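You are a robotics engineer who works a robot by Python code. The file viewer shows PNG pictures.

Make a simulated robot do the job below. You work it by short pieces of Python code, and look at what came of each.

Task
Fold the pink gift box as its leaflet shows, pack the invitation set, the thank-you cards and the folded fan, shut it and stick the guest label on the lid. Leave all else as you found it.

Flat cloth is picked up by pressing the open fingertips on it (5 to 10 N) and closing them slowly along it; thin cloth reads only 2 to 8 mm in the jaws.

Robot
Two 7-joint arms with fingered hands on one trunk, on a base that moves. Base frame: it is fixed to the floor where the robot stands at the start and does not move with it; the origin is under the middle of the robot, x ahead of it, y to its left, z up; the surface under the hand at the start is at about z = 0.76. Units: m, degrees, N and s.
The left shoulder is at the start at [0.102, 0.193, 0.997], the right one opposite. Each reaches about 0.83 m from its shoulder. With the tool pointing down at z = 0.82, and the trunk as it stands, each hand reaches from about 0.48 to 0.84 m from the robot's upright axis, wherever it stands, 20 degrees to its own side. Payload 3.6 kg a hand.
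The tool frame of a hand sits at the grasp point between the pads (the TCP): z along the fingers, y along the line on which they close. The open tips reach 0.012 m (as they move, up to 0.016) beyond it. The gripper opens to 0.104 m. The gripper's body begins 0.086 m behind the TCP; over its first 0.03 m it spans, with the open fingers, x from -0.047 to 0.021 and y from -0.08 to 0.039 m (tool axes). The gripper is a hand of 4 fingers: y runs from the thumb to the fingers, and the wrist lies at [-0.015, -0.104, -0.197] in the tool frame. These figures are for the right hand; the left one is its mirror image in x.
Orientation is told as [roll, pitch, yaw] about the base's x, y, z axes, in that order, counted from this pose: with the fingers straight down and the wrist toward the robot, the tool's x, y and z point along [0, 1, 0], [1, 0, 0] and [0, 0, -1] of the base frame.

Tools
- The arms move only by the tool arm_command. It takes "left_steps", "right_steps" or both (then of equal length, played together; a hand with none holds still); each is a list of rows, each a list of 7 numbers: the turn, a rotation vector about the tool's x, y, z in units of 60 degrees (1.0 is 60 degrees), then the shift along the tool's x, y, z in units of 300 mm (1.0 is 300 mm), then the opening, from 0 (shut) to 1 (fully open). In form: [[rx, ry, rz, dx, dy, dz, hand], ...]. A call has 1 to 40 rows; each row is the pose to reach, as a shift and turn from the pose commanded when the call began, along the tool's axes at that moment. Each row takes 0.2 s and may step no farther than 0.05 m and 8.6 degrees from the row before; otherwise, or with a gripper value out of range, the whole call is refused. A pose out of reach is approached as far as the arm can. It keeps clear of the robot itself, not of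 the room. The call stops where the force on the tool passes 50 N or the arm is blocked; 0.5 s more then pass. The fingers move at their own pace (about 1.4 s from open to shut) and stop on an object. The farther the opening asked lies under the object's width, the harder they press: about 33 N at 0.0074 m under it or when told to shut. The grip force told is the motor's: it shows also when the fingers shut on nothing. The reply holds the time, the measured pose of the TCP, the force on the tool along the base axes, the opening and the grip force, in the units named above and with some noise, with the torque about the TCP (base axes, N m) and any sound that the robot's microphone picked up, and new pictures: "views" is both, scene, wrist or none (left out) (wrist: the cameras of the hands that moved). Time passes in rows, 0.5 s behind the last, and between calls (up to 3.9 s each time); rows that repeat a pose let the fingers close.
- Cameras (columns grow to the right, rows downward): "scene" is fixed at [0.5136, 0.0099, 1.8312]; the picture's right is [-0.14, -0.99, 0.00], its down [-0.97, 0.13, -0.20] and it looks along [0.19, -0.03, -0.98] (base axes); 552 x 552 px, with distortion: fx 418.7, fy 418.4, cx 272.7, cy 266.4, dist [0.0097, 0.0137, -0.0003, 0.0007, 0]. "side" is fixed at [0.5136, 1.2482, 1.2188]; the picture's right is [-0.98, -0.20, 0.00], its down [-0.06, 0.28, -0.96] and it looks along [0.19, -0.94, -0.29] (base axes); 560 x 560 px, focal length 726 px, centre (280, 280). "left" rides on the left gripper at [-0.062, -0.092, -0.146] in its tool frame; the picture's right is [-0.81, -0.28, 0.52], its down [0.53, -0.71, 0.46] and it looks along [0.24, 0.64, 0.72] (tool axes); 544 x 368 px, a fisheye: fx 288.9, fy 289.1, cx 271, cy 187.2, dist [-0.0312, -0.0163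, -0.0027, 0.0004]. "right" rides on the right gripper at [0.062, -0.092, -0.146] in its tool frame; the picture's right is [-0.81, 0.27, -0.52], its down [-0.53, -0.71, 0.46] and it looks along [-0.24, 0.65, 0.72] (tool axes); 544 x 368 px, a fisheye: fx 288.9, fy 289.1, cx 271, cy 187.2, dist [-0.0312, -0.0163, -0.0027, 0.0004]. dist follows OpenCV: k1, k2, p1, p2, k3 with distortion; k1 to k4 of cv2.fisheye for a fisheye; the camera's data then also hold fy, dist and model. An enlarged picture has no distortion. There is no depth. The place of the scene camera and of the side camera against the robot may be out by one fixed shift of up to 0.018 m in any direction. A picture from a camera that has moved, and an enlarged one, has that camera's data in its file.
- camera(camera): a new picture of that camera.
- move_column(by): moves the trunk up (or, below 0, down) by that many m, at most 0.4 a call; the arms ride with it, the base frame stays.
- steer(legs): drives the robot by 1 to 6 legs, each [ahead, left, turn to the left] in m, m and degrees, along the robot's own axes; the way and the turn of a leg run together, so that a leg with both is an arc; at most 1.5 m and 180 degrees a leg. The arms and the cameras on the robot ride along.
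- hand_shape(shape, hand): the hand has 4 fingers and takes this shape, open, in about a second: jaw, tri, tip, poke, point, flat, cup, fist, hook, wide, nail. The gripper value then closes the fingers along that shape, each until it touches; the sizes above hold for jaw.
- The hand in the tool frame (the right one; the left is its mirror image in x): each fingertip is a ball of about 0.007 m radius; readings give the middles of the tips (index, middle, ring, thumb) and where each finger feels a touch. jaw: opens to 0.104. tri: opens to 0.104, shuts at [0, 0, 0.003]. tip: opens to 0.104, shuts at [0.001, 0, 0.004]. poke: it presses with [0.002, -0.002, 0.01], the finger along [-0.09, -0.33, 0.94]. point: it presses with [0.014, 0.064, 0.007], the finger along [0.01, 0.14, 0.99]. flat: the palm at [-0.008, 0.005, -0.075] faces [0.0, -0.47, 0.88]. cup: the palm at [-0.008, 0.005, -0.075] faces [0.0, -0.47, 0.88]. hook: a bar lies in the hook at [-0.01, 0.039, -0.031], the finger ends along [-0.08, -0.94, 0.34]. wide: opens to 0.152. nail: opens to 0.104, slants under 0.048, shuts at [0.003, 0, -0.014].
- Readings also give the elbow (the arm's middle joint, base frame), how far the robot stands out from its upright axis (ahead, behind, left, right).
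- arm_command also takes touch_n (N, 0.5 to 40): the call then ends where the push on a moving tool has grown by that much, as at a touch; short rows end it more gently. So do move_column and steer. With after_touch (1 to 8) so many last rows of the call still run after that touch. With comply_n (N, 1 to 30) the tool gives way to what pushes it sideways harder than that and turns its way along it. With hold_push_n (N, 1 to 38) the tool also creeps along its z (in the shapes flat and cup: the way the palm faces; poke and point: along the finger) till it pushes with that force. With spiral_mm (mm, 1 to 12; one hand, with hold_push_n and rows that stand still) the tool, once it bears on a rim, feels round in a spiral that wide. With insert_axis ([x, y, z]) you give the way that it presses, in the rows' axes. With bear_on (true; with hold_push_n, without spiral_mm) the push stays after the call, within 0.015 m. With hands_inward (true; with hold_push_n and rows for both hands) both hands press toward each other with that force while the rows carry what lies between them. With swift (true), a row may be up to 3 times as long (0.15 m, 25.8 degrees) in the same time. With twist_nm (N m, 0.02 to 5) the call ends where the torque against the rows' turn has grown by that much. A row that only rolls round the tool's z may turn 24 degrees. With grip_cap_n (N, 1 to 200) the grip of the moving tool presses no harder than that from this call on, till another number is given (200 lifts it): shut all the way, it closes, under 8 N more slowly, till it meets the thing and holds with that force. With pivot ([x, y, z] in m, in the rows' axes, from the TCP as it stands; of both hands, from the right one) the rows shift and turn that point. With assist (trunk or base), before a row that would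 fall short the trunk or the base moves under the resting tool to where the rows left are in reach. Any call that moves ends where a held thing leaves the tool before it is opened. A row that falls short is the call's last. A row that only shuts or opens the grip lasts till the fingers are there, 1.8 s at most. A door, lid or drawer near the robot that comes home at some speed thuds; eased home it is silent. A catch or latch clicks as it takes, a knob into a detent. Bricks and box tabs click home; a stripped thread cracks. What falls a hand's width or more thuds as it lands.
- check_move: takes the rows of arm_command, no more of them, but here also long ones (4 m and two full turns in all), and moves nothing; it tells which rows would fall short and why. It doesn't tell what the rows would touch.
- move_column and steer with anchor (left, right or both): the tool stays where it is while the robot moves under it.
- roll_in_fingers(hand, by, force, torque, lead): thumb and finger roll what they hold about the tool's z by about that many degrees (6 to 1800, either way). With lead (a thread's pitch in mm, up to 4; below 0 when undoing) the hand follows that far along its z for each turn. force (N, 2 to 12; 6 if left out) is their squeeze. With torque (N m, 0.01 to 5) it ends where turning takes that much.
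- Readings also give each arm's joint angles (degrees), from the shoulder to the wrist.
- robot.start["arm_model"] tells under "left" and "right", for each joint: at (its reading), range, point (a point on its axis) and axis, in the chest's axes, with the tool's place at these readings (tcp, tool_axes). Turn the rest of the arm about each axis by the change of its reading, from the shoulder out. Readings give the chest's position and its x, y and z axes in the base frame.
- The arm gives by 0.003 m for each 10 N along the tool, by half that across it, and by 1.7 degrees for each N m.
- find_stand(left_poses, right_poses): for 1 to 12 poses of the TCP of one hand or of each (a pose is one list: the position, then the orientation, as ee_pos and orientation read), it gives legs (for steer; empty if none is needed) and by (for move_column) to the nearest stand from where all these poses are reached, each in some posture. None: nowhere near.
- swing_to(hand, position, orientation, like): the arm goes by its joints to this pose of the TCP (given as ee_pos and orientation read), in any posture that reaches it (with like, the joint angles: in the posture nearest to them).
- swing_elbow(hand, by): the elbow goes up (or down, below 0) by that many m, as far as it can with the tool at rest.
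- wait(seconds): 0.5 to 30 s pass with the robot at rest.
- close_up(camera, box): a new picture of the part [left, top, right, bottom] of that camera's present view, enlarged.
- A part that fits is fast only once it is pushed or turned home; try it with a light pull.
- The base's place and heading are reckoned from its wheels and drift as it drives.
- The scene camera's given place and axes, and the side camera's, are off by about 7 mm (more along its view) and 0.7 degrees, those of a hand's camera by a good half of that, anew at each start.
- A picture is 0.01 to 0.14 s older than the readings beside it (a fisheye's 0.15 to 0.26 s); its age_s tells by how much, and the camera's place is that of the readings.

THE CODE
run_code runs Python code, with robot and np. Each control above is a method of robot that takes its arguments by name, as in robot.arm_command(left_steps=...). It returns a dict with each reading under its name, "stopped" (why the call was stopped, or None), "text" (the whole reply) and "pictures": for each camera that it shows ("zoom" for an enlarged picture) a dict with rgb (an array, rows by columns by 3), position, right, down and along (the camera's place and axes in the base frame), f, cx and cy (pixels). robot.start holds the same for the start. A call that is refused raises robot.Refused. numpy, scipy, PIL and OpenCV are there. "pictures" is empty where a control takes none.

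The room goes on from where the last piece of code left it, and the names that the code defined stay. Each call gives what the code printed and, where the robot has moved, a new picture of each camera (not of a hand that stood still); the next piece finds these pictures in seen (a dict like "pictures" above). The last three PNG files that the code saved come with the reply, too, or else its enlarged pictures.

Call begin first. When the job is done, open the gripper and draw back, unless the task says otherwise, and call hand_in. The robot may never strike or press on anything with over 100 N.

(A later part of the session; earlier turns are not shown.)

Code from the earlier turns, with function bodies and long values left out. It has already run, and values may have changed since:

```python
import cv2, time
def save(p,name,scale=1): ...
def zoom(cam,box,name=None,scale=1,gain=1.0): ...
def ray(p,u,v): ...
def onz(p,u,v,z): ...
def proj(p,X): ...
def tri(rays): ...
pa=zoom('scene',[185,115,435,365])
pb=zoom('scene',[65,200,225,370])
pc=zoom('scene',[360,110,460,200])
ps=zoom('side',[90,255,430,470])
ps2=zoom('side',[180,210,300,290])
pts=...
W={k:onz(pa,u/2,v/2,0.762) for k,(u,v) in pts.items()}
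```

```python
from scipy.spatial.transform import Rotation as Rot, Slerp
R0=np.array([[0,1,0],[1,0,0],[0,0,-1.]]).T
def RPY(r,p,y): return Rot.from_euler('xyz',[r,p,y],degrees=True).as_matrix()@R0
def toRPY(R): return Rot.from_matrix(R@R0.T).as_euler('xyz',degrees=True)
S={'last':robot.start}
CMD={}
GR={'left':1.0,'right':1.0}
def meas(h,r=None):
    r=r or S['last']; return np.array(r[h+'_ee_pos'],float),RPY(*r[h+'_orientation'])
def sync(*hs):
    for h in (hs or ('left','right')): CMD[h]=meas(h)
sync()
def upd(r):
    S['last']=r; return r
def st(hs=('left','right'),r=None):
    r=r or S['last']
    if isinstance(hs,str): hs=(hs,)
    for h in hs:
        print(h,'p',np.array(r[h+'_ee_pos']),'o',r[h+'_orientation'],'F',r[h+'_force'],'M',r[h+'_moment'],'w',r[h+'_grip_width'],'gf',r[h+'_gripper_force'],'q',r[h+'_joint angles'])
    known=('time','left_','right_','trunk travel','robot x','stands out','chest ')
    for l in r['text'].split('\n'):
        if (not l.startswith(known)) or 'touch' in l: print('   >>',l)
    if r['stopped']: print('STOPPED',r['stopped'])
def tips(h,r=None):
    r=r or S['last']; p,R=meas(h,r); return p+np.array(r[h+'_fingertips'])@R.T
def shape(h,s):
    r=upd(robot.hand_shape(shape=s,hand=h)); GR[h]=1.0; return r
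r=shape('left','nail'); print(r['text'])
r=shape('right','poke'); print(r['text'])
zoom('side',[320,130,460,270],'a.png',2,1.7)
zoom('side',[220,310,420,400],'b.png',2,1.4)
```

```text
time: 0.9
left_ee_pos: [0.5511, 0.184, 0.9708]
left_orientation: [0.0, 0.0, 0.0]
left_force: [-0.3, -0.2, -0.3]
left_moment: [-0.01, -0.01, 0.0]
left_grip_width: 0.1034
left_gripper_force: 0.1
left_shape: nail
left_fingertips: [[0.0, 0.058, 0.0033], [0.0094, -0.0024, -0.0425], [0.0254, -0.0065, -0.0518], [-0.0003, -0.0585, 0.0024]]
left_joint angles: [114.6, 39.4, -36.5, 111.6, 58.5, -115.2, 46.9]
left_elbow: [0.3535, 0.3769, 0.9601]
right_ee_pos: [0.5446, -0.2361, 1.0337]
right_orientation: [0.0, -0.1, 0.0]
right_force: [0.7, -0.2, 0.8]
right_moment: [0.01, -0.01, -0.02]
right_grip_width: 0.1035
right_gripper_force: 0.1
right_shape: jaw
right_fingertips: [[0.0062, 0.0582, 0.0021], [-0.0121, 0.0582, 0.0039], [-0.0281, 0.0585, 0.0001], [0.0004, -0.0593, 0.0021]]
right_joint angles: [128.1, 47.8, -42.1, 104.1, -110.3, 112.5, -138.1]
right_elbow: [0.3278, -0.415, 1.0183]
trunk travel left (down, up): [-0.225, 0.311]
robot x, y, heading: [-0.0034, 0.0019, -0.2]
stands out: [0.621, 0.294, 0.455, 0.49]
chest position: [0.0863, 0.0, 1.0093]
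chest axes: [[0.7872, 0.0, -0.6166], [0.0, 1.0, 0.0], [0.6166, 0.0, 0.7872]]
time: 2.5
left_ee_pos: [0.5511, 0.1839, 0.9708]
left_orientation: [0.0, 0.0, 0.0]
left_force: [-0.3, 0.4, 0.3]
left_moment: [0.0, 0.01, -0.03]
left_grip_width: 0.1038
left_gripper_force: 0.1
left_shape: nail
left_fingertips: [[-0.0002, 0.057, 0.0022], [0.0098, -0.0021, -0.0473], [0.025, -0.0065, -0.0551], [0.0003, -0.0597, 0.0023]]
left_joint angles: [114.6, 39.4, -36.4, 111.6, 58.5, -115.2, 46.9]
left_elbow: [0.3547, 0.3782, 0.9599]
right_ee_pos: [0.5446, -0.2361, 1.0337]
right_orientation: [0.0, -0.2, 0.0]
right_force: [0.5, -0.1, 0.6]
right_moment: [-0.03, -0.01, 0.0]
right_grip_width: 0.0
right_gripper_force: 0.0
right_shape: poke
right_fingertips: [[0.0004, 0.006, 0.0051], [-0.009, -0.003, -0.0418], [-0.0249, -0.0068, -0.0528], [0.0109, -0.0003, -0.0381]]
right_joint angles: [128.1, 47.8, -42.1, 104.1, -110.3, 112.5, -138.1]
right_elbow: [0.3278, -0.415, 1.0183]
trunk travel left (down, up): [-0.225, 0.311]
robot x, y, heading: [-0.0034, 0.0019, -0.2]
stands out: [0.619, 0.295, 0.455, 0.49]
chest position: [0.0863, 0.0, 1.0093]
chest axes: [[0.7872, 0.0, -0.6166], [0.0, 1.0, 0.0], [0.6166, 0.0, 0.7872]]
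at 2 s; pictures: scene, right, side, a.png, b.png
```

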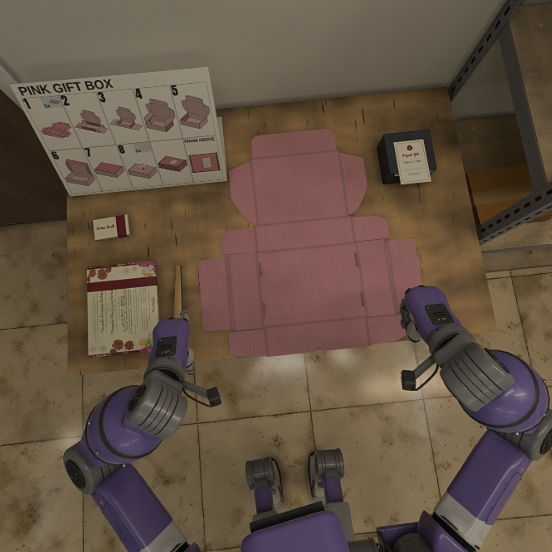

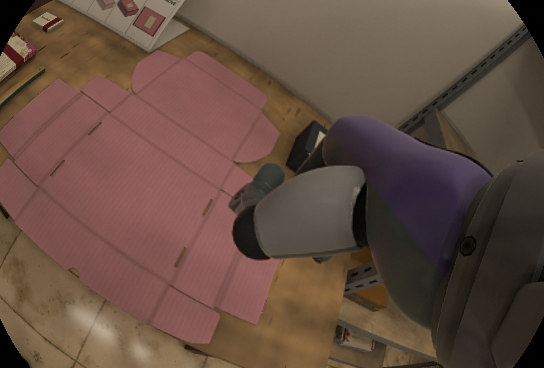

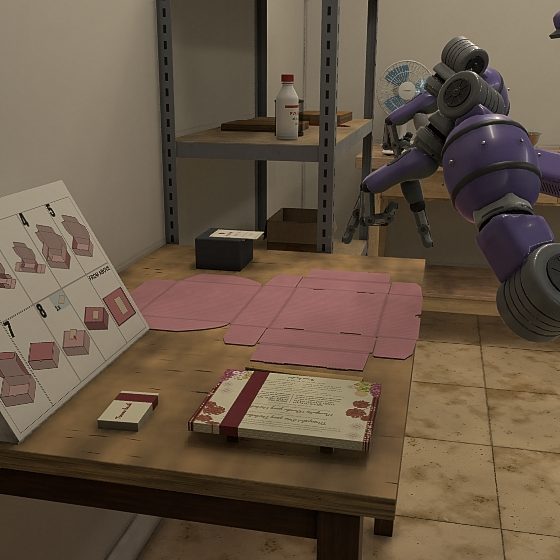

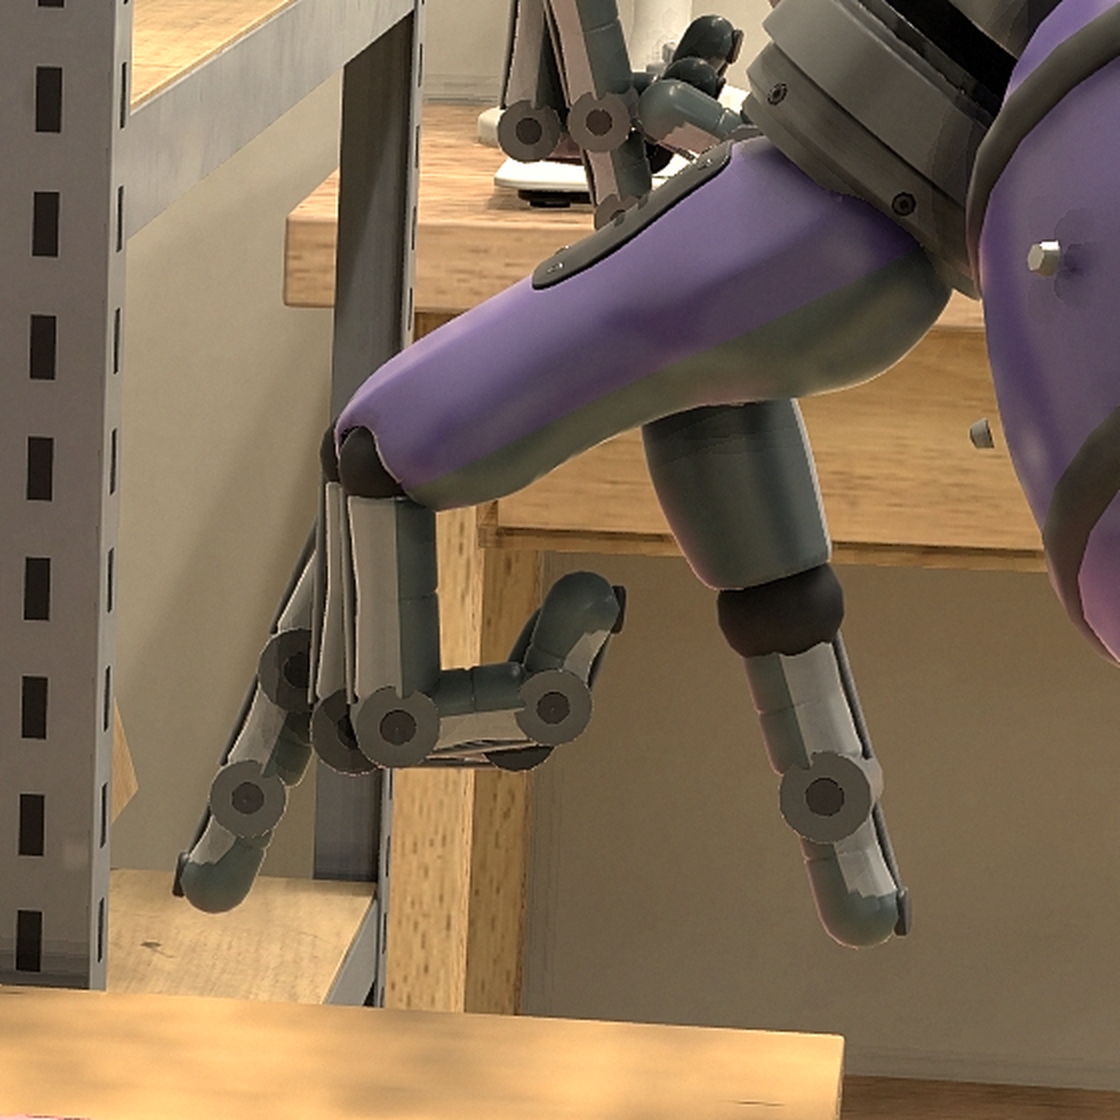

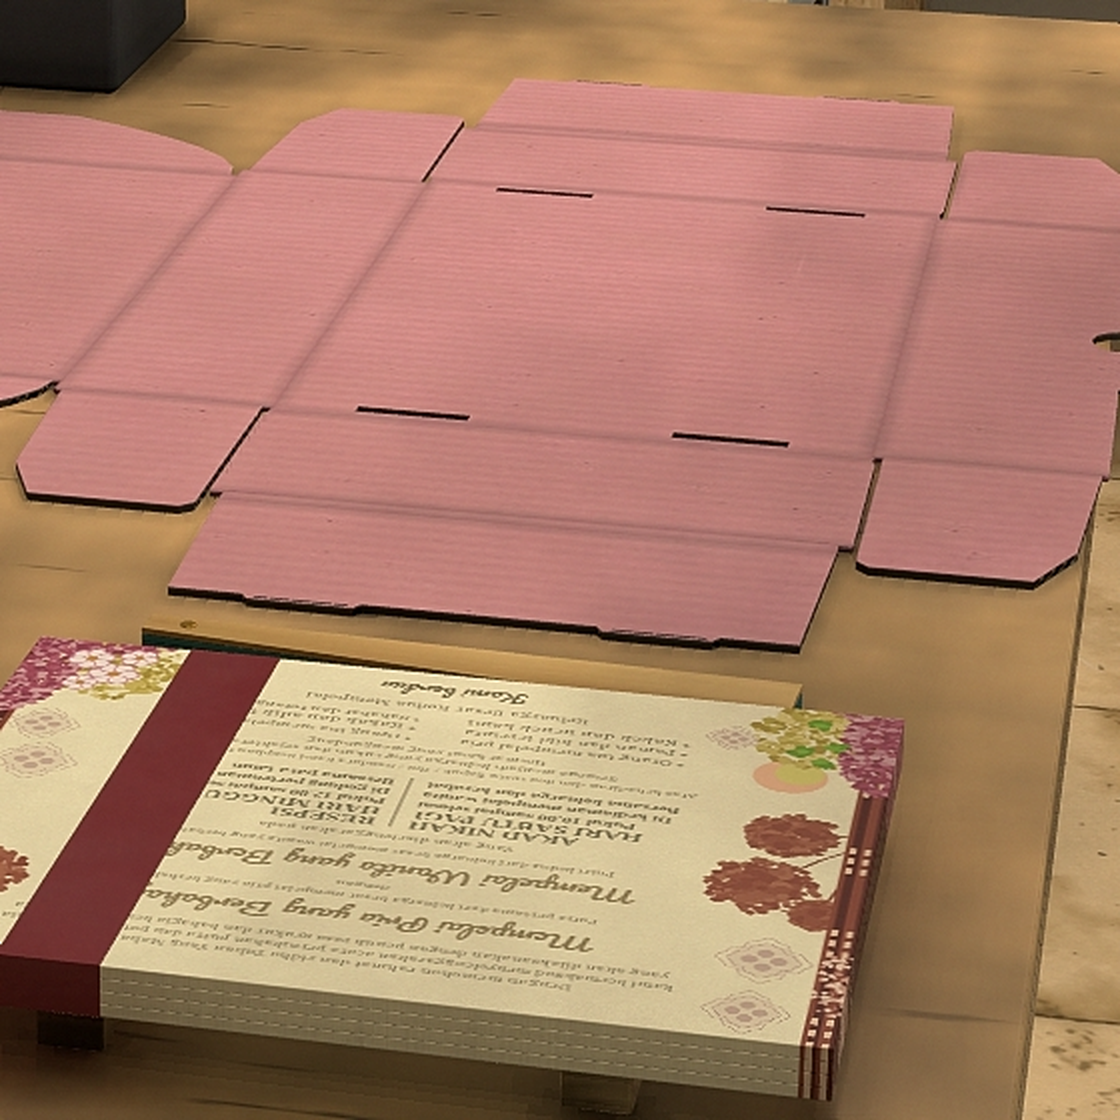

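```python
def rows_for(h,poses,grips,base=None):
    p0,Rb=base or CMD[h]
    out=[]
    for (p,R),g in zip(poses,grips):
        rv=Rot.from_matrix(Rb.T@R).as_rotvec(degrees=True)/60
        d=Rb.T@(np.asarray(p)-p0)/0.3
        out.append([float(x) for x in rv]+[float(x) for x in d]+[float(np.clip(g,0,1))])
    return out
def nsteps(a,b,step,ang):
    return max(1,int(np.ceil(max(np.linalg.norm(np.asarray(b[0])-a[0])/step, np.degrees(Rot.from_matrix(a[1].T@b[1]).magnitude())/ang)-1e-9)))
def interp(a,b,n):
    rv=Rot.from_matrix(a[1].T@b[1]).as_rotvec()
    return [(a[0]+(np.asarray(b[0],float)-a[0])*k/n, a[1]@Rot.from_rotvec(rv*k/n).as_matrix()) for k in range(1,n+1)]
def play(paths,grips=None,verbose=True,**kw):
    """paths: {hand:[(p,R),...]} equal length"""
    n=len(next(iter(paths.values())))
    grips=grips or {}
    G={h:(list(grips[h]) if h in grips and hasattr(grips[h],'__len__') else [grips.get(h,GR[h])]*n) for h in paths}
    i=0
    while i<n:
        j=min(n,i+40)
        # keep the turn within a call under 170 deg
        args={h+'_steps':rows_for(h,paths[h][i:j],G[h][i:j]) for h in paths}
        r=upd(robot.arm_command(**args,**kw))
        bad=False
        for h in paths:
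            GR[h]=G[h][j-1]
            tgt=(np.asarray(paths[h][j-1][0],float),paths[h][j-1][1]); m=meas(h)
            err=np.linalg.norm(m[0]-tgt[0]); ea=np.degrees(Rot.from_matrix(m[1].T@tgt[1]).magnitude())
            if r['stopped'] or err>0.008 or ea>3 or 'hold_push_n' in kw or 'comply_n' in kw:
                CMD[h]=m
                if 'hold_push_n' not in kw and 'comply_n' not in kw:
                    bad=True
                    if verbose: print('  [%s off by %.4f m %.1f deg]'%(h,err,ea))
            else:
                CMD[h]=tgt
                if np.linalg.norm(r[h+'_force'])<1.8 and (err>0.0012 or ea>0.6): CMD[h]=m
        if bad or r['stopped']: break
        i=j
    if verbose: st(tuple(paths))
    return r
def asR(h,o):
    if o is None: return CMD[h][1]
    o=np.asarray(o,float)
    return o if o.shape==(3,3) else RPY(*o)
def mv(h,p=None,o=None,g=None,d=None,step=0.03,ang=7,hold=0,**kw):
    p=np.array(CMD[h][0] if p is None else p,float)
    if d is not None: p=p+np.array(d,float)
    b=(p,asR(h,o)); P=interp(CMD[h],b,nsteps(CMD[h],b,step,ang))+[b]*hold
    return play({h:P},{h:g} if g is not None else None,**kw)
def mv2(pl,ol,pr,orr,gl=None,gr=None,step=0.03,ang=7,hold=0,**kw):
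    bl=(np.array(CMD['left'][0] if pl is None else pl,float),asR('left',ol)); br=(np.array(CMD['right'][0] if pr is None else pr,float),asR('right',orr))
    n=max(nsteps(CMD['left'],bl,step,ang),nsteps(CMD['right'],br,step,ang))
    G={}
    if gl is not None:G['left']=gl
    if gr is not None:G['right']=gr
    return play({'left':interp(CMD['left'],bl,n)+[bl]*hold,'right':interp(CMD['right'],br,n)+[br]*hold},G,**kw)
def grip(h,g,n=2,**kw):
    return play({h:[CMD[h]]*n},{h:g},**kw)
for g in [0.6,0.45,0.3,0.15,0.0]:
    r=grip('left',g,verbose=False); print(g,r['left_grip_width'],r['left_fingertips'])
    if g==0.45: zoom('side',[330,175,440,285],'a.png',1.6,1.7)
    if g==0.15: zoom('side',[330,175,440,285],'b.png',1.6,1.7)
zoom('side',[330,175,440,285],'c.png',1.6,1.7)
print(r['text'])
```

```text
0.6 0.0616 [[0.0001, 0.0393, -0.0029], [0.0098, -0.0021, -0.0473], [0.025, -0.0065, -0.0551], [0.0001, -0.0397, -0.0031]]
0.45 0.0462 [[-0.0013, 0.0301, -0.0137], [0.0093, -0.004, -0.0474], [0.025, -0.0065, -0.0551], [-0.0008, -0.0308, -0.0143]]
0.3 0.0306 [[-0.0027, 0.0232, -0.0143], [0.0093, -0.004, -0.0474], [0.0249, -0.0082, -0.0548], [-0.0023, -0.0241, -0.0134]]
0.15 0.0151 [[-0.003, 0.0155, -0.0143], [0.0093, -0.004, -0.0474], [0.0251, -0.0073, -0.0551], [-0.003, -0.0153, -0.0146]]
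0.0 0.0001 [[-0.0045, 0.0029, -0.0144], [0.0089, -0.0042, -0.0504], [0.0238, -0.0067, -0.0582], [-0.0026, -0.006, -0.015]]
time: 9.7
left_ee_pos: [0.5511, 0.1839, 0.9708]
left_orientation: [0.0, 0.0, 0.0]
left_force: [-0.1, -0.6, -0.1]
left_mean force: [-0.1, -0.01, 0.1]
left_moment: [-0.01, 0.0, 0.0]
left_grip_width: 0.0001
left_gripper_force: 32.8
left_shape: nail
left_fingertips: [[-0.0045, 0.0029, -0.0144], [0.0089, -0.0042, -0.0504], [0.0238, -0.0067, -0.0582], [-0.0026, -0.006, -0.015]]
left_joint angles: [114.6, 39.4, -36.5, 111.6, 58.5, -115.2, 46.9]
left_elbow: [0.3547, 0.3782, 0.9599]
right_ee_pos: [0.5446, -0.2362, 1.0337]
right_orientation: [0.0, -0.1, 0.0]
right_force: [-0.2, -0.6, -0.3]
right_mean force: [-0.02, 0.01, 0.02]
right_moment: [-0.04, 0.0, 0.0]
right_grip_width: 0.0
right_gripper_force: 0.1
right_shape: poke
right_fingertips: [[0.0016, 0.0, 0.0031], [-0.0101, -0.003, -0.0478], [-0.0246, -0.0087, -0.0545], [0.0061, -0.0028, -0.0411]]
right_joint angles: [128.1, 47.8, -42.1, 104.1, -110.3, 112.5, -138.1]
right_elbow: [0.3278, -0.415, 1.0183]
left joints allow a turn about the tool's z of: [130.0, -110.0]
trunk travel left (down, up): [-0.225, 0.311]
robot x, y, heading: [-0.0034, 0.0019, -0.2]
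stands out: [0.601, 0.294, 0.455, 0.49]
chest position: [0.0863, 0.0, 1.0093]
chest axes: [[0.7872, 0.0, -0.6166], [0.0, 1.0, 0.0], [0.6166, 0.0, 0.7872]]
at 10 s; pictures: scene, left, side, a.png, b.png, c.png
```

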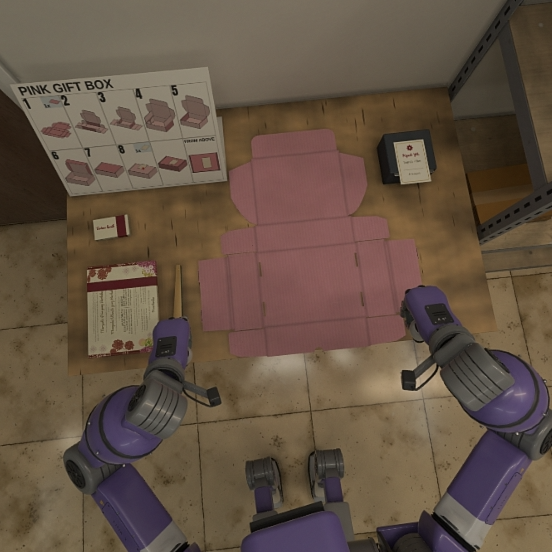

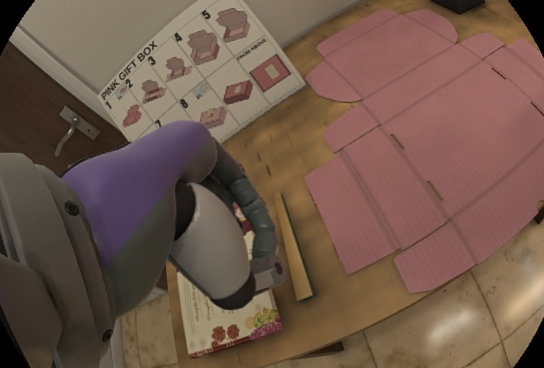

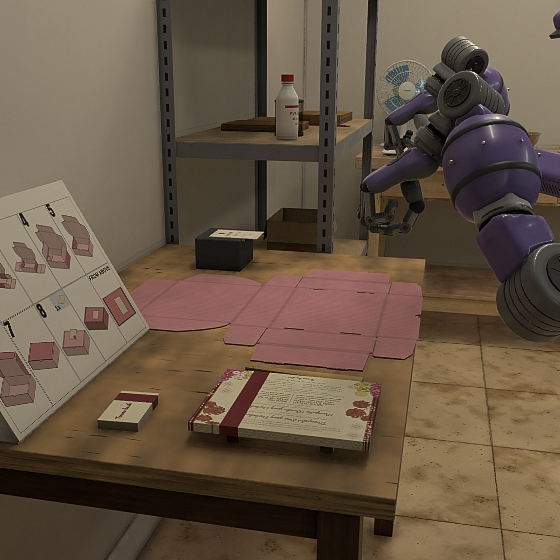

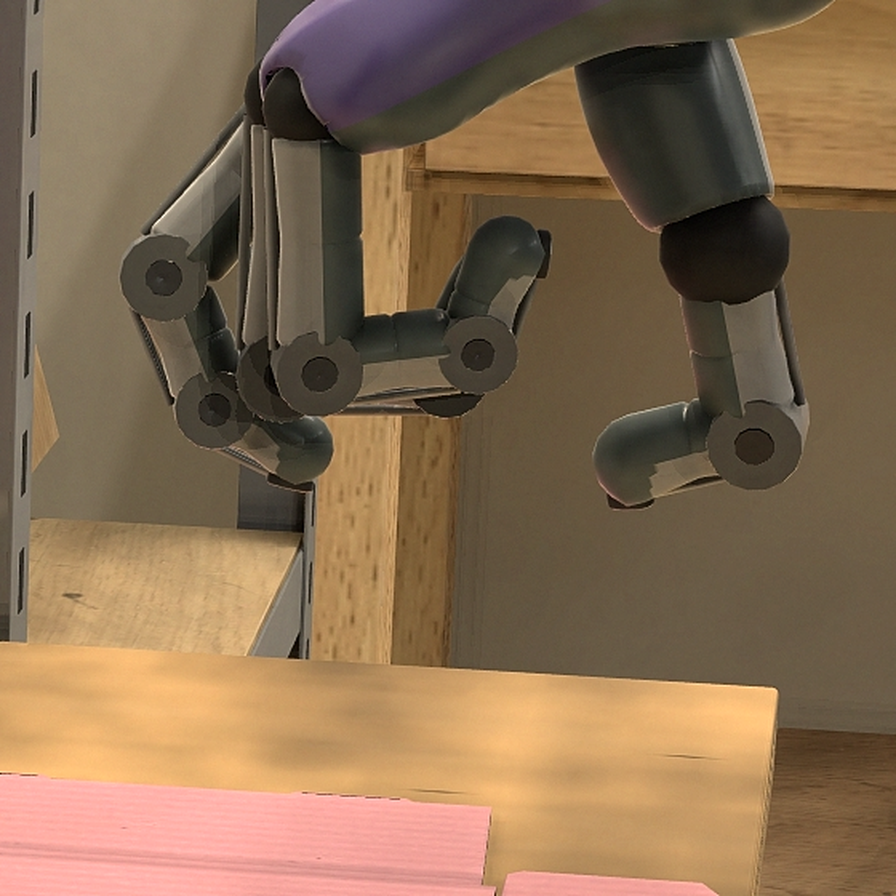

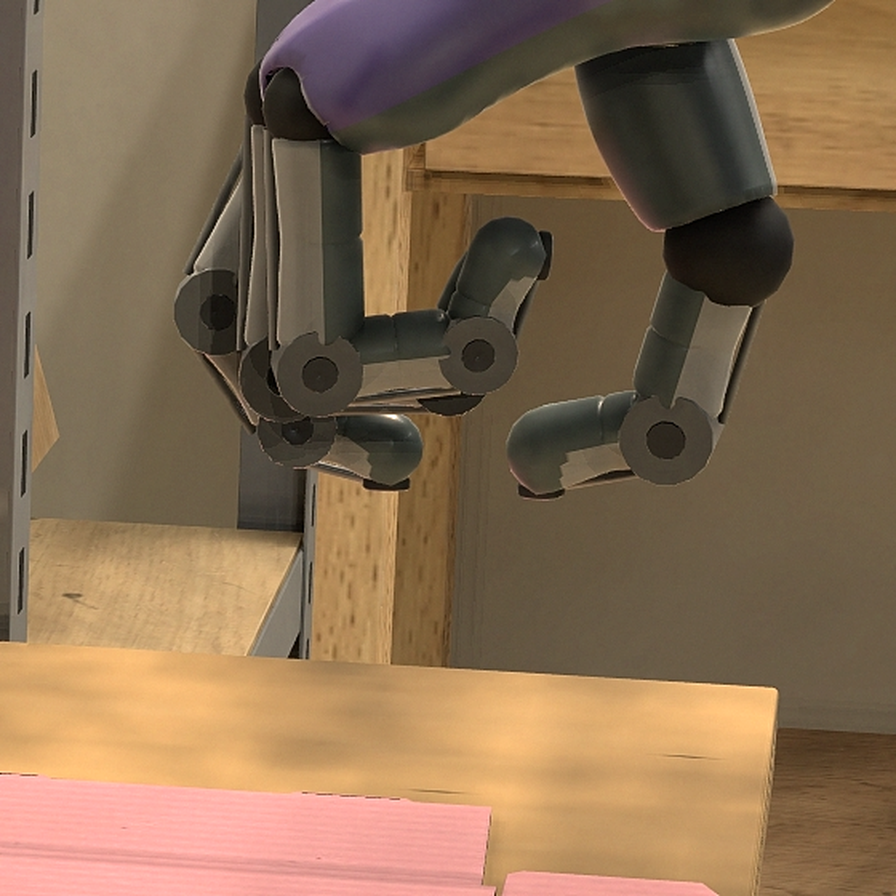

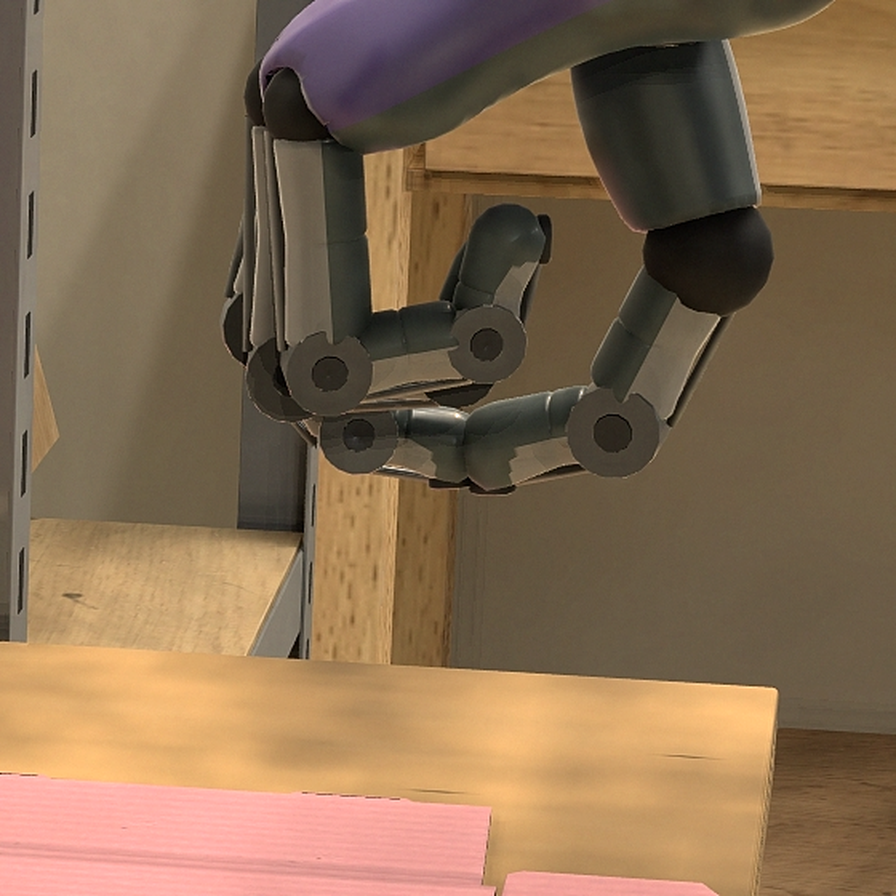

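```python
from scipy.optimize import least_squares
AM=robot.start['arm_model']
def rodr(a,t):
    K=np.array([[0,-a[2],a[1]],[a[2],0,-a[0]],[-a[1],a[0],0]]); return np.eye(3)+np.sin(t)*K+(1-np.cos(t))*K@K
AX={h:[np.array(a)/np.linalg.norm(a) for a in AM[h]['axis']] for h in AM}
PT={h:[np.array(a) for a in AM[h]['point']] for h in AM}
def chest(r=None):
    r=r or S['last']; return np.array(r['chest position']),np.array(r['chest axes']).T
def fk(h,q,ch=None,full=False):
    cp,cR=ch or chest(); R=cR.copy(); t=cp.copy(); P=[];A=[]
    for i in range(7):
        P.append(R@PT[h][i]+t); A.append(R@AX[h][i])
        Ri=rodr(AX[h][i],np.radians(q[i]-AM[h]['at'][i]))
        t=t+R@(PT[h][i]-Ri@PT[h][i]); R=R@Ri
    p=R@np.array(AM[h]['tcp'])+t; Rt=R@np.array(AM[h]['tool_axes']).T
    return (p,Rt,np.array(P),np.array(A)) if full else (p,Rt)
LO=np.array(AM['left']['range'])[:,0];HI=np.array(AM['left']['range'])[:,1]
def ik(h,p,R,q0=None,ch=None,it=120,mar=2):
    q=np.array(q0 if q0 is not None else S['last'][h+'_joint angles'],float); ch=ch or chest()
    for k in range(it):
        pp,RR,P,A=fk(h,q,ch,True)
        e=np.r_[p-pp,0.25*Rot.from_matrix(R@RR.T).as_rotvec()]
        if np.linalg.norm(e)<3e-4: break
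        J=np.r_[np.cross(A,pp-P).T,0.25*A.T]
        n=np.linalg.norm(e); e2=e*min(1,0.05/n)
        act=np.ones(7,bool)
        for _ in range(3):
            Ja=J*act; dq=Ja.T@np.linalg.solve(Ja@Ja.T+1e-4*np.eye(6),e2)
            blk=((q>=HI-mar-1e-6)&(dq>0))|((q<=LO+mar+1e-6)&(dq<0))
            if not (blk&act).any(): break
            act&=~blk
        q=np.clip(q+np.degrees(dq),LO+mar,HI-mar)
    return q,np.linalg.norm(e)
for h in ('left','right'):
    p,R,P,A=fk(h,S['last'][h+'_joint angles'],full=True); print(p,toRPY(R)); print(P); print('in tool',(P-p)@R); print(A@R)
r=upd(robot.camera(camera='left')); print(r['pictures']['left'].keys()); 
print({k:v for k,v in r['pictures']['left'].items() if k!='rgb'})
print(r.keys())
```

```text
[0.552  0.1843 0.9711] [0.0466 0.0582 0.0456]
[[0.102  0.1246 0.997 ]
 [0.102  0.1926 0.997 ]
 [0.1724 0.252  0.9801]
 [0.3527 0.3773 0.9611]
 [0.401  0.3286 1.0291]
 [0.4477 0.1991 1.1685]
 [0.4808 0.1991 1.1245]]
in tool [[-0.0594 -0.45   -0.0255]
 [ 0.0086 -0.45   -0.0254]
 [ 0.068  -0.3796 -0.0086]
 [ 0.1931 -0.1992  0.0103]
 [ 0.1444 -0.151  -0.0578]
 [ 0.015  -0.1045 -0.1973]
 [ 0.015  -0.0713 -0.1533]]
[[-1.     -0.0008 -0.0008]
 [ 0.0006  0.232  -0.9726]
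 [-0.6339 -0.7521 -0.1797]
 [-0.622   0.3578  0.6964]
 [ 0.6607 -0.2375  0.712 ]
 [-0.6833 -0.5831  0.4394]
 [-0.     -0.6017 -0.7986]]
[ 0.5447 -0.2355  1.0341] [-0.0018 -0.0503  0.0562]
[[ 0.102  -0.1246  0.997 ]
 [ 0.102  -0.1926  0.997 ]
 [ 0.1649 -0.262   0.997 ]
 [ 0.3261 -0.4106  1.0187]
 [ 0.3779 -0.3714  1.0903]
 [ 0.4401 -0.2506  1.2312]
 [ 0.4732 -0.2506  1.1873]]
in tool [[ 0.1113 -0.4426  0.0367]
 [ 0.0433 -0.4426  0.0367]
 [-0.0261 -0.3799  0.0367]
 [-0.1749 -0.2188  0.0152]
 [-0.1357 -0.1669 -0.0563]
 [-0.015  -0.1044 -0.1973]
 [-0.015  -0.0714 -0.1533]]
[[-1.     -0.001   0.    ]
 [ 0.     -0.0004  0.9999]
 [-0.7414  0.6709  0.0003]
 [-0.4979 -0.5498 -0.6706]
 [ 0.617   0.3189 -0.7194]
 [ 0.7443 -0.5333  0.4018]
 [ 0.      0.6017  0.7986]]
dict_keys(['position', 'right', 'down', 'along', 'f', 'cx', 'cy', 'fy', 'dist', 'model', 'age_s', 'rgb'])
{'position': array([0.4603, 0.1216, 1.1189]), 'right': array([-0.2742, -0.8107, -0.5173]), 'down': array([-0.713 ,  0.5323, -0.4563]), 'along': array([ 0.6453,  0.2436, -0.724 ]), 'f': 288.9, 'cx': 271.0, 'cy': 187.2, 'fy': 289.1, 'dist': array([-0.0312, -0.0163, -0.0027,  0.0004]), 'model': 'fisheye', 'age_s': 0.201}
dict_keys(['stopped', 'text', 'taken', 'pictures'])
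at 10 s; pictures: none, as the robot has not moved
```

```python
r=upd(robot.wait(seconds=0.5))
for by in (0.08,0.08):
    r=upd(robot.move_column(by=by)); sync(); st(); print(r['chest position'],r['chest axes'],r['stands out'],r['trunk travel left (down, up)'])
```

```text
left p [0.5531 0.1851 1.05  ] o [0.1, 0.2, 0.0] F [-0.5, 0.6, -1.6] M [0.04, -0.02, 0.0] w 0.0001 gf 32.6 q [110.6, 36.8, -35.4, 107.5, 55.6, -115.3, 43.6]
right p [ 0.5453 -0.2358  1.114 ] o [-0.2, 0.2, 0.0] F [-0.1, 0.2, -0.2] M [0.01, -0.02, 0.02] w 0.0 gf 0.0 q [129.5, 48.7, -50.1, 99.9, -108.2, 107.7, -139.0]
[0.0696, 0.0003, 1.0841] [[0.8276, 0.0, -0.5612], [0.0, 1.0, 0.0], [0.5612, 0.0, 0.8276]] [0.601, 0.284, 0.444, 0.491] [-0.305, 0.231]
left p [0.5522 0.1845 1.1288] o [0.1, 0.3, 0.0] F [-0.5, 0.2, 0.5] M [0.02, -0.01, -0.04] w 0.0001 gf 33.4 q [105.8, 34.7, -34.5, 104.3, 53.1, -115.2, 40.8]
right p [ 0.5451 -0.2355  1.1921] o [-0.2, -0.2, -0.1] F [0.1, 0.7, -0.2] M [0.01, 0.02, 0.01] w 0.0 gf 0.2 q [126.8, 48.3, -53.4, 97.3, -108.3, 105.1, -140.0]
[0.0557, 0.0006, 1.1613] [[0.871, 0.0, -0.4913], [0.0, 1.0, 0.0], [0.4913, 0.0, 0.871]] [0.601, 0.263, 0.434, 0.488] [-0.385, 0.151]
at 14 s; pictures: scene, right, left, side
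```

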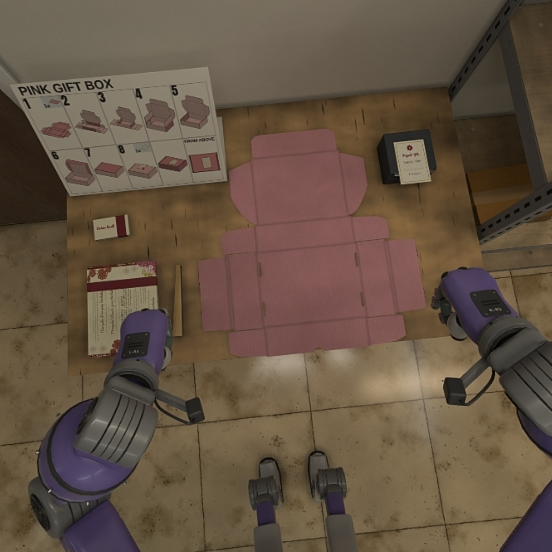

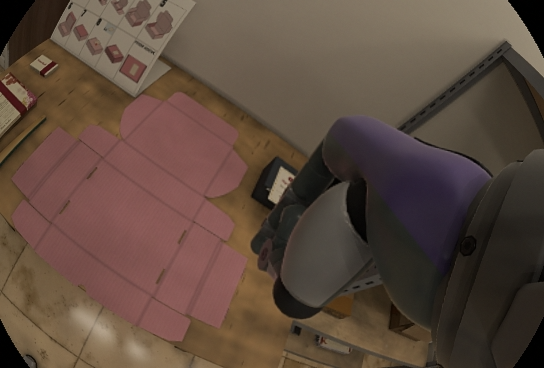

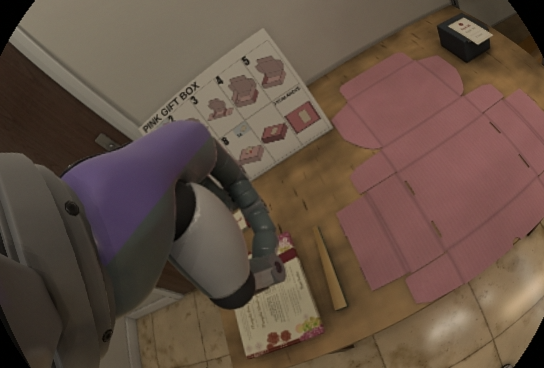

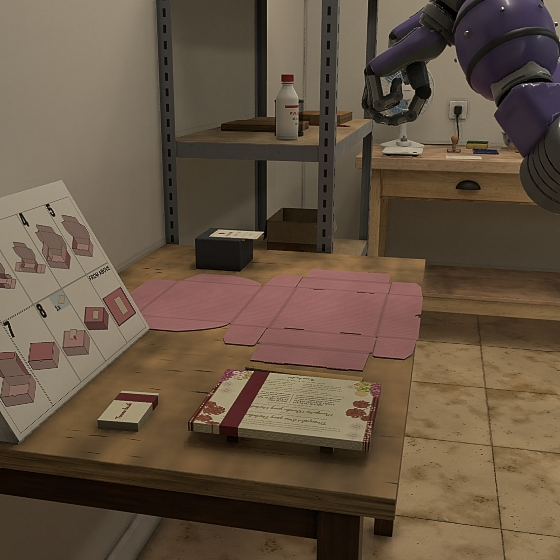

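```python
rng=np.random.default_rng(0)
def reach(h,p,R,ch=None,n=3):
    q0=np.array(S['last'][h+'_joint angles'])
    seeds=[q0]+([np.array([60,40,-35,80,50,-70,40]),np.array([50,20,-10,70,10,-60,0])] if h=='left' else [np.array([60,40,-35,80,-130,70,-140]),np.array([50,20,-10,70,-160,60,-160])])
    for s in seeds[:n]:
        q,e=ik(h,np.array(p),R,s,ch,it=80)
        if e<1e-3: return q
    return None
t=time.time()
for h,sg in (('left',1),('right',-1)):
  for (ro,pi,ya) in [(0,0,0),(0,-30,0),(0,-60,0),(0,20,0),(0,0,-45),(0,0,-90),(0,-30,-90),(0,-60,-90),(0,20,-90),(0,0,-135),(0,0,45),(0,0,90)]:
    out=''
    for x in np.arange(0.3,0.91,0.05):
        q=reach(h,[x,sg*0.15,0.78],RPY(ro,pi,ya*sg),n=2)
        out+=' #' if q is not None else ' .'
    q=reach(h,[0.55,sg*0.15,0.78],RPY(ro,pi,ya*sg),n=2)
    print(h,(ro,pi,ya*sg),out, None if q is None else q.round(0), None if q is None else fk(h,q,full=True)[2][3])
print(time.time()-t)
```

```text
left (0, 0, 0)  . . # # # # # # # # . . . [ 64.  37. -49. 105.  22. -75.  50.] [0.2377 0.3643 0.9469]
left (0, -30, 0)  # # # # # # # # # # # . . [ 46.  40. -48. 112. -22. -55.  70.] [0.1627 0.3756 0.9129]
left (0, -60, 0)  # # # # # # # # # # . . . [ 31.  30. -41.  96. -90. -43. 115.] [0.1045 0.3306 0.8716]
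left (0, 20, 0)  . # # # # # # # . . . . . [ 74.  30. -49.  88.  40. -87.  39.] [0.2849 0.3317 0.9666]
left (0, 0, -45)  . # # # # # # # # . . . . [ 65.  40. -42.  94.  59. -61. -12.] [0.2364 0.3788 0.9589]
left (0, 0, -90)  # # # # # # # . . . . . . [ 75.  31. -41.  70.  83. -81. -70.] [0.2876 0.3372 0.9741]
left (0, -30, -90)  # # # # # # . . . . . . . [ 71.  27. -27.  48. 104. -87. -96.] [0.2817 0.3216 0.9561]
left (0, -60, -90)  # # # # # . . . . . . . . None None
left (0, 20, -90)  # # # # # # # . . . . . . [ 82.  28. -53.  74.  68. -86. -56.] [0.3114 0.32   0.9923]
left (0, 0, -135)  # # # # # # . . . . . . . [  91.   16.  -51.   37.   82. -104. -119.] [0.3516 0.2568 1.0227]
left (0, 0, 45)  . # # # # # # # # . . . . [  71.   25.  -56.   97.   10. -104.   90.] [0.2783 0.3048 0.9425]
left (0, 0, 90)  . . . # # # # . . . . . . [  97.   19.  -87.   74.   50. -111.  144.] [0.3557 0.2649 1.0365]
right (0, 0, 0)  . . . # # # # # # # . . . [  82.   45.  -74.  105. -151.   68. -115.] [ 0.2697 -0.3922  1.0119]
right (0, -30, 0)  . . . . . . . . . . . . . None None
right (0, -60, 0)  . . . . . . . . . . . . . None None
right (0, 20, 0)  . # # # # # # # . . . . . [  89.   37.  -73.   88. -126.   76. -130.] [ 0.3064 -0.3594  1.0259]
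right (0, 0, 45)  . # # # # # . . . . . . . [ 117.   47. -119.   94. -102.   23. -170.] [ 0.3041 -0.4023  1.1265]
right (0, 0, 90)  . . . . . . . . . . . . . None None
right (0, -30, 90)  . . . # # # . . . . . . . [ 109.   32. -134.   48. -162.  -70. -128.] [ 0.3391 -0.3414  1.0799]
right (0, -60, 90)  # # # # # . . . . . . . . None None
right (0, 20, 90)  . . . . . . . . . . . . . None None
right (0, 0, 135)  . . . . . . . . . . . . . None None
right (0, 0, -45)  . # # # # # # # # . . . . [  87.   32.  -79.   97. -153.   98.  -73.] [ 0.3134 -0.3312  1.0063]
right (0, 0, -90)  # # # # # # # . . . . . . [  98.   19.  -89.   74. -129.  110.  -35.] [ 0.3573 -0.2648  1.0414]
14.857878923416138
at 14 s; pictures: none, as the robot has not moved
```

```python
ql=np.array([75,30,-35,105,20,-60,40.])
p,R=fk('right',ql); print(p,toRPY(R))
p2,R2=fk('left',ql); print(p2,toRPY(R2))
try:
    r=upd(robot.swing_to(hand='right',position=[float(x) for x in p],orientation=[float(x) for x in toRPY(R)],like=[float(x) for x in ql])); sync(); st()
except robot.Refused as e: print('refused',e)
```

```text
[ 0.6682 -0.1014  1.0063] [  9.803  -32.6534   5.6075]
[0.6683 0.1026 1.0063] [ -9.813  -32.6566  -5.6109]
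left p [0.5519 0.1842 1.132 ] o [0.1, 0.2, 0.0] F [-0.1, 0.0, -0.2] M [0.02, -0.02, -0.01] w 0.0001 gf 32.6 q [105.9, 34.6, -34.2, 104.3, 52.9, -115.4, 40.7]
right p [ 0.6689 -0.1012  1.0072] o [9.9, -32.4, 5.4] F [0.2, 0.6, 0.1] M [0.0, 0.0, -0.02] w 0.0 gf 0.1 q [91.1, 41.9, -59.5, 105.0, 21.7, -53.8, 61.3]
at 20 s; pictures: scene, right, side
```

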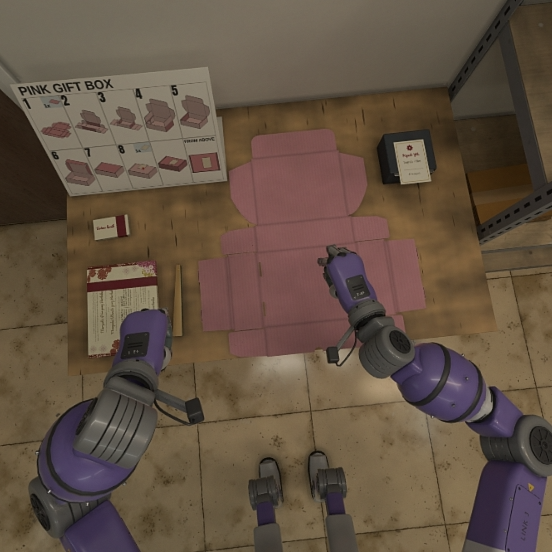

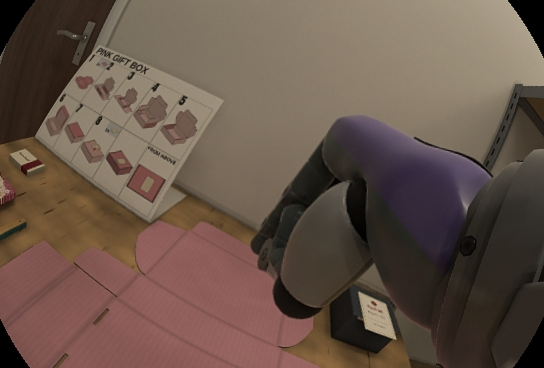

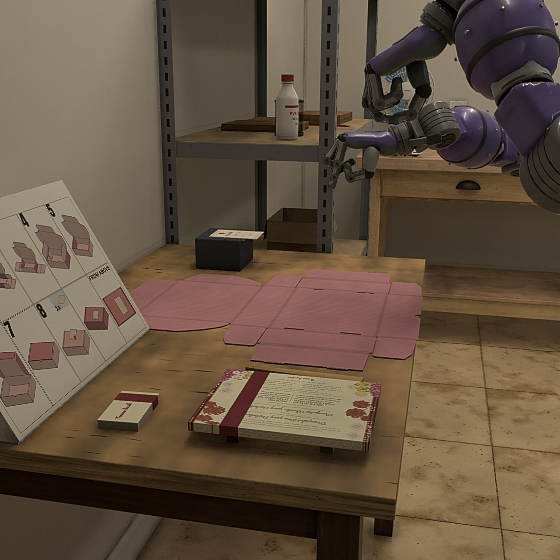

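```python
mv2([0.50,0.20,1.05],(0,-25,0),[0.50,-0.20,1.05],(0,-25,0),gl=0.45)
r=upd(robot.steer(legs=[[0.17,-0.11,0]])); sync(); st(); print(r['robot x, y, heading'],r['chest position'],r['stands out'])
```

```text
left p [0.5002 0.2007 1.0485] o [0.0, -25.0, 0.3] F [-0.6, 0.1, -0.7] M [0.01, 0.01, -0.01] w 0.046 gf 0.1 q [80.9, 61.6, -39.4, 142.0, 33.7, -87.0, 61.7]
right p [ 0.496  -0.2017  1.0501] o [-0.1, -25.3, 0.4] F [0.1, -0.5, -0.1] M [-0.04, 0.01, 0.01] w 0.0 gf 0.1 q [92.2, 67.6, -52.7, 143.0, 35.2, -82.2, 68.1]
   >> left joints allow a turn about the tool's z of: [240.0, -30.0]
   >> right joints allow a turn about the tool's z of: [90.0, -240.0]
left p [0.6731 0.0851 1.0481] o [-0.1, -25.1, -0.1] F [-0.1, -0.3, -0.9] M [-0.01, 0.0, -0.02] w 0.046 gf 0.0 q [80.9, 61.6, -39.4, 142.0, 33.6, -87.0, 61.8]
right p [ 0.6666 -0.3146  1.0496] o [-0.2, -25.2, 0.0] F [0.2, 0.4, 0.7] M [0.0, -0.03, -0.01] w 0.0 gf 0.0 q [92.2, 67.6, -52.7, 142.9, 35.2, -82.2, 68.0]
[0.1735, -0.1101, -0.4] [0.2278, -0.1122, 1.1631] [0.546, 0.261, 0.529, 0.54]
at 26 s; pictures: scene, right, left, side
```

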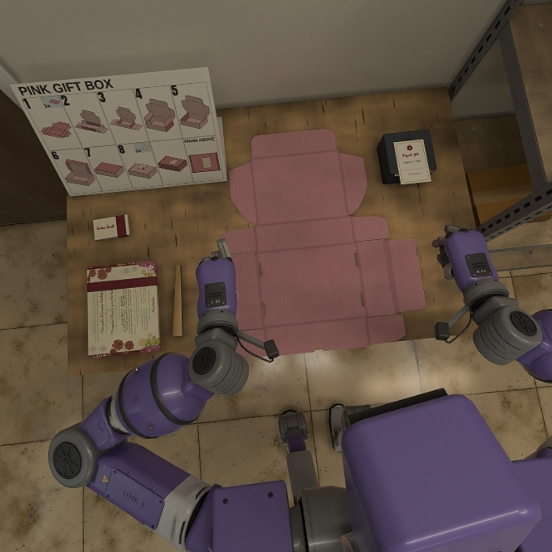

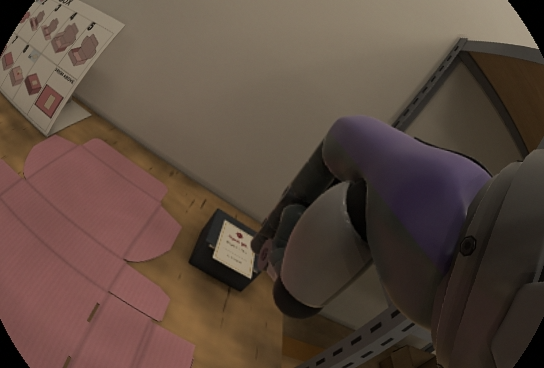

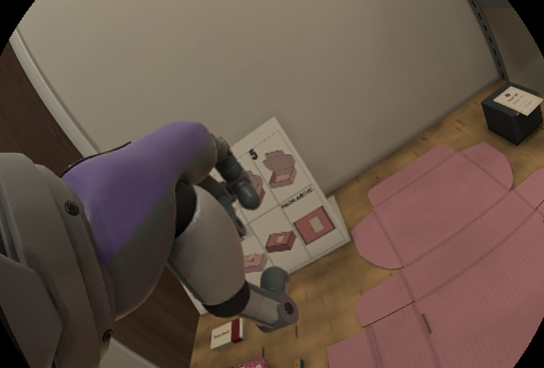

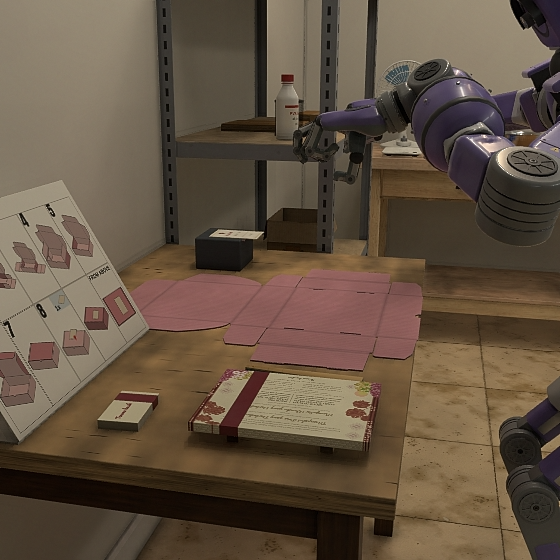

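```python
shape('left','point'); shape('right','point'); upd(robot.wait(seconds=1)); 
print(S['last']['left_fingertips'],S['last']['right_fingertips'])
def tipoff(h,i=0): return np.array(S['last'][h+'_fingertips'][i])
def tcp_for(h,X,o,off=None):
    R=asR(h,o); off=tipoff(h) if off is None else np.array(off); return np.array(X,float)-R@off
mv2(tcp_for('left',[0.86,0.17,0.83],(0,-25,0)),(0,-25,0),tcp_for('right',[0.66,-0.45,0.83],(0,-25,0)),(0,-25,0))
print(tips('left'),tips('right'))
```

```text
[[-0.0137, 0.0625, -0.0002], [0.0105, -0.0071, -0.0569], [0.0255, -0.0093, -0.0622], [-0.0177, 0.0292, -0.0267]] [[0.0136, 0.0639, 0.0003], [-0.0093, -0.0072, -0.0581], [-0.0255, -0.0093, -0.0629], [0.0172, 0.0308, -0.0274]]
  [left off by 0.2360 m 0.2 deg]
  [right off by 0.2542 m 0.3 deg]
left p [0.6978 0.1056 0.9995] o [-0.1, -25.1, -0.1] F [-0.2, 0.0, 0.0] M [0.01, 0.0, 0.03] w 0.096 gf 0.1 q [71.7, 64.5, -41.2, 136.4, 25.8, -74.7, 61.8]
right p [ 0.6615 -0.3374  1.0157] o [0.0, -25.3, 0.0] F [0.8, -0.2, 0.8] M [-0.01, 0.04, -0.01] w 0.0 gf 0.0 q [84.8, 74.5, -54.0, 143.9, 29.3, -73.5, 70.5]
   >> right hand out of reach, approached as far as the arm can: row 2 (row 2: joint 4 at its end (1 is at the shoulder); short by 0.019 m and 0.0 degrees)
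   >> left joints allow a turn about the tool's z of: [240.0, -40.0]
   >> right joints allow a turn about the tool's z of: [0.0, -250.0]
[[0.7543 0.0918 1.0262]
 [0.6673 0.1163 1.048 ]
 [0.6631 0.1313 1.0518]
 [0.7129 0.0879 1.0361]] [[ 0.7194 -0.3238  1.0427]
 [ 0.6302 -0.3467  1.0652]
 [ 0.6262 -0.3629  1.0686]
 [ 0.6776 -0.3202  1.0536]]
at 31 s; pictures: scene, right, left, side
```

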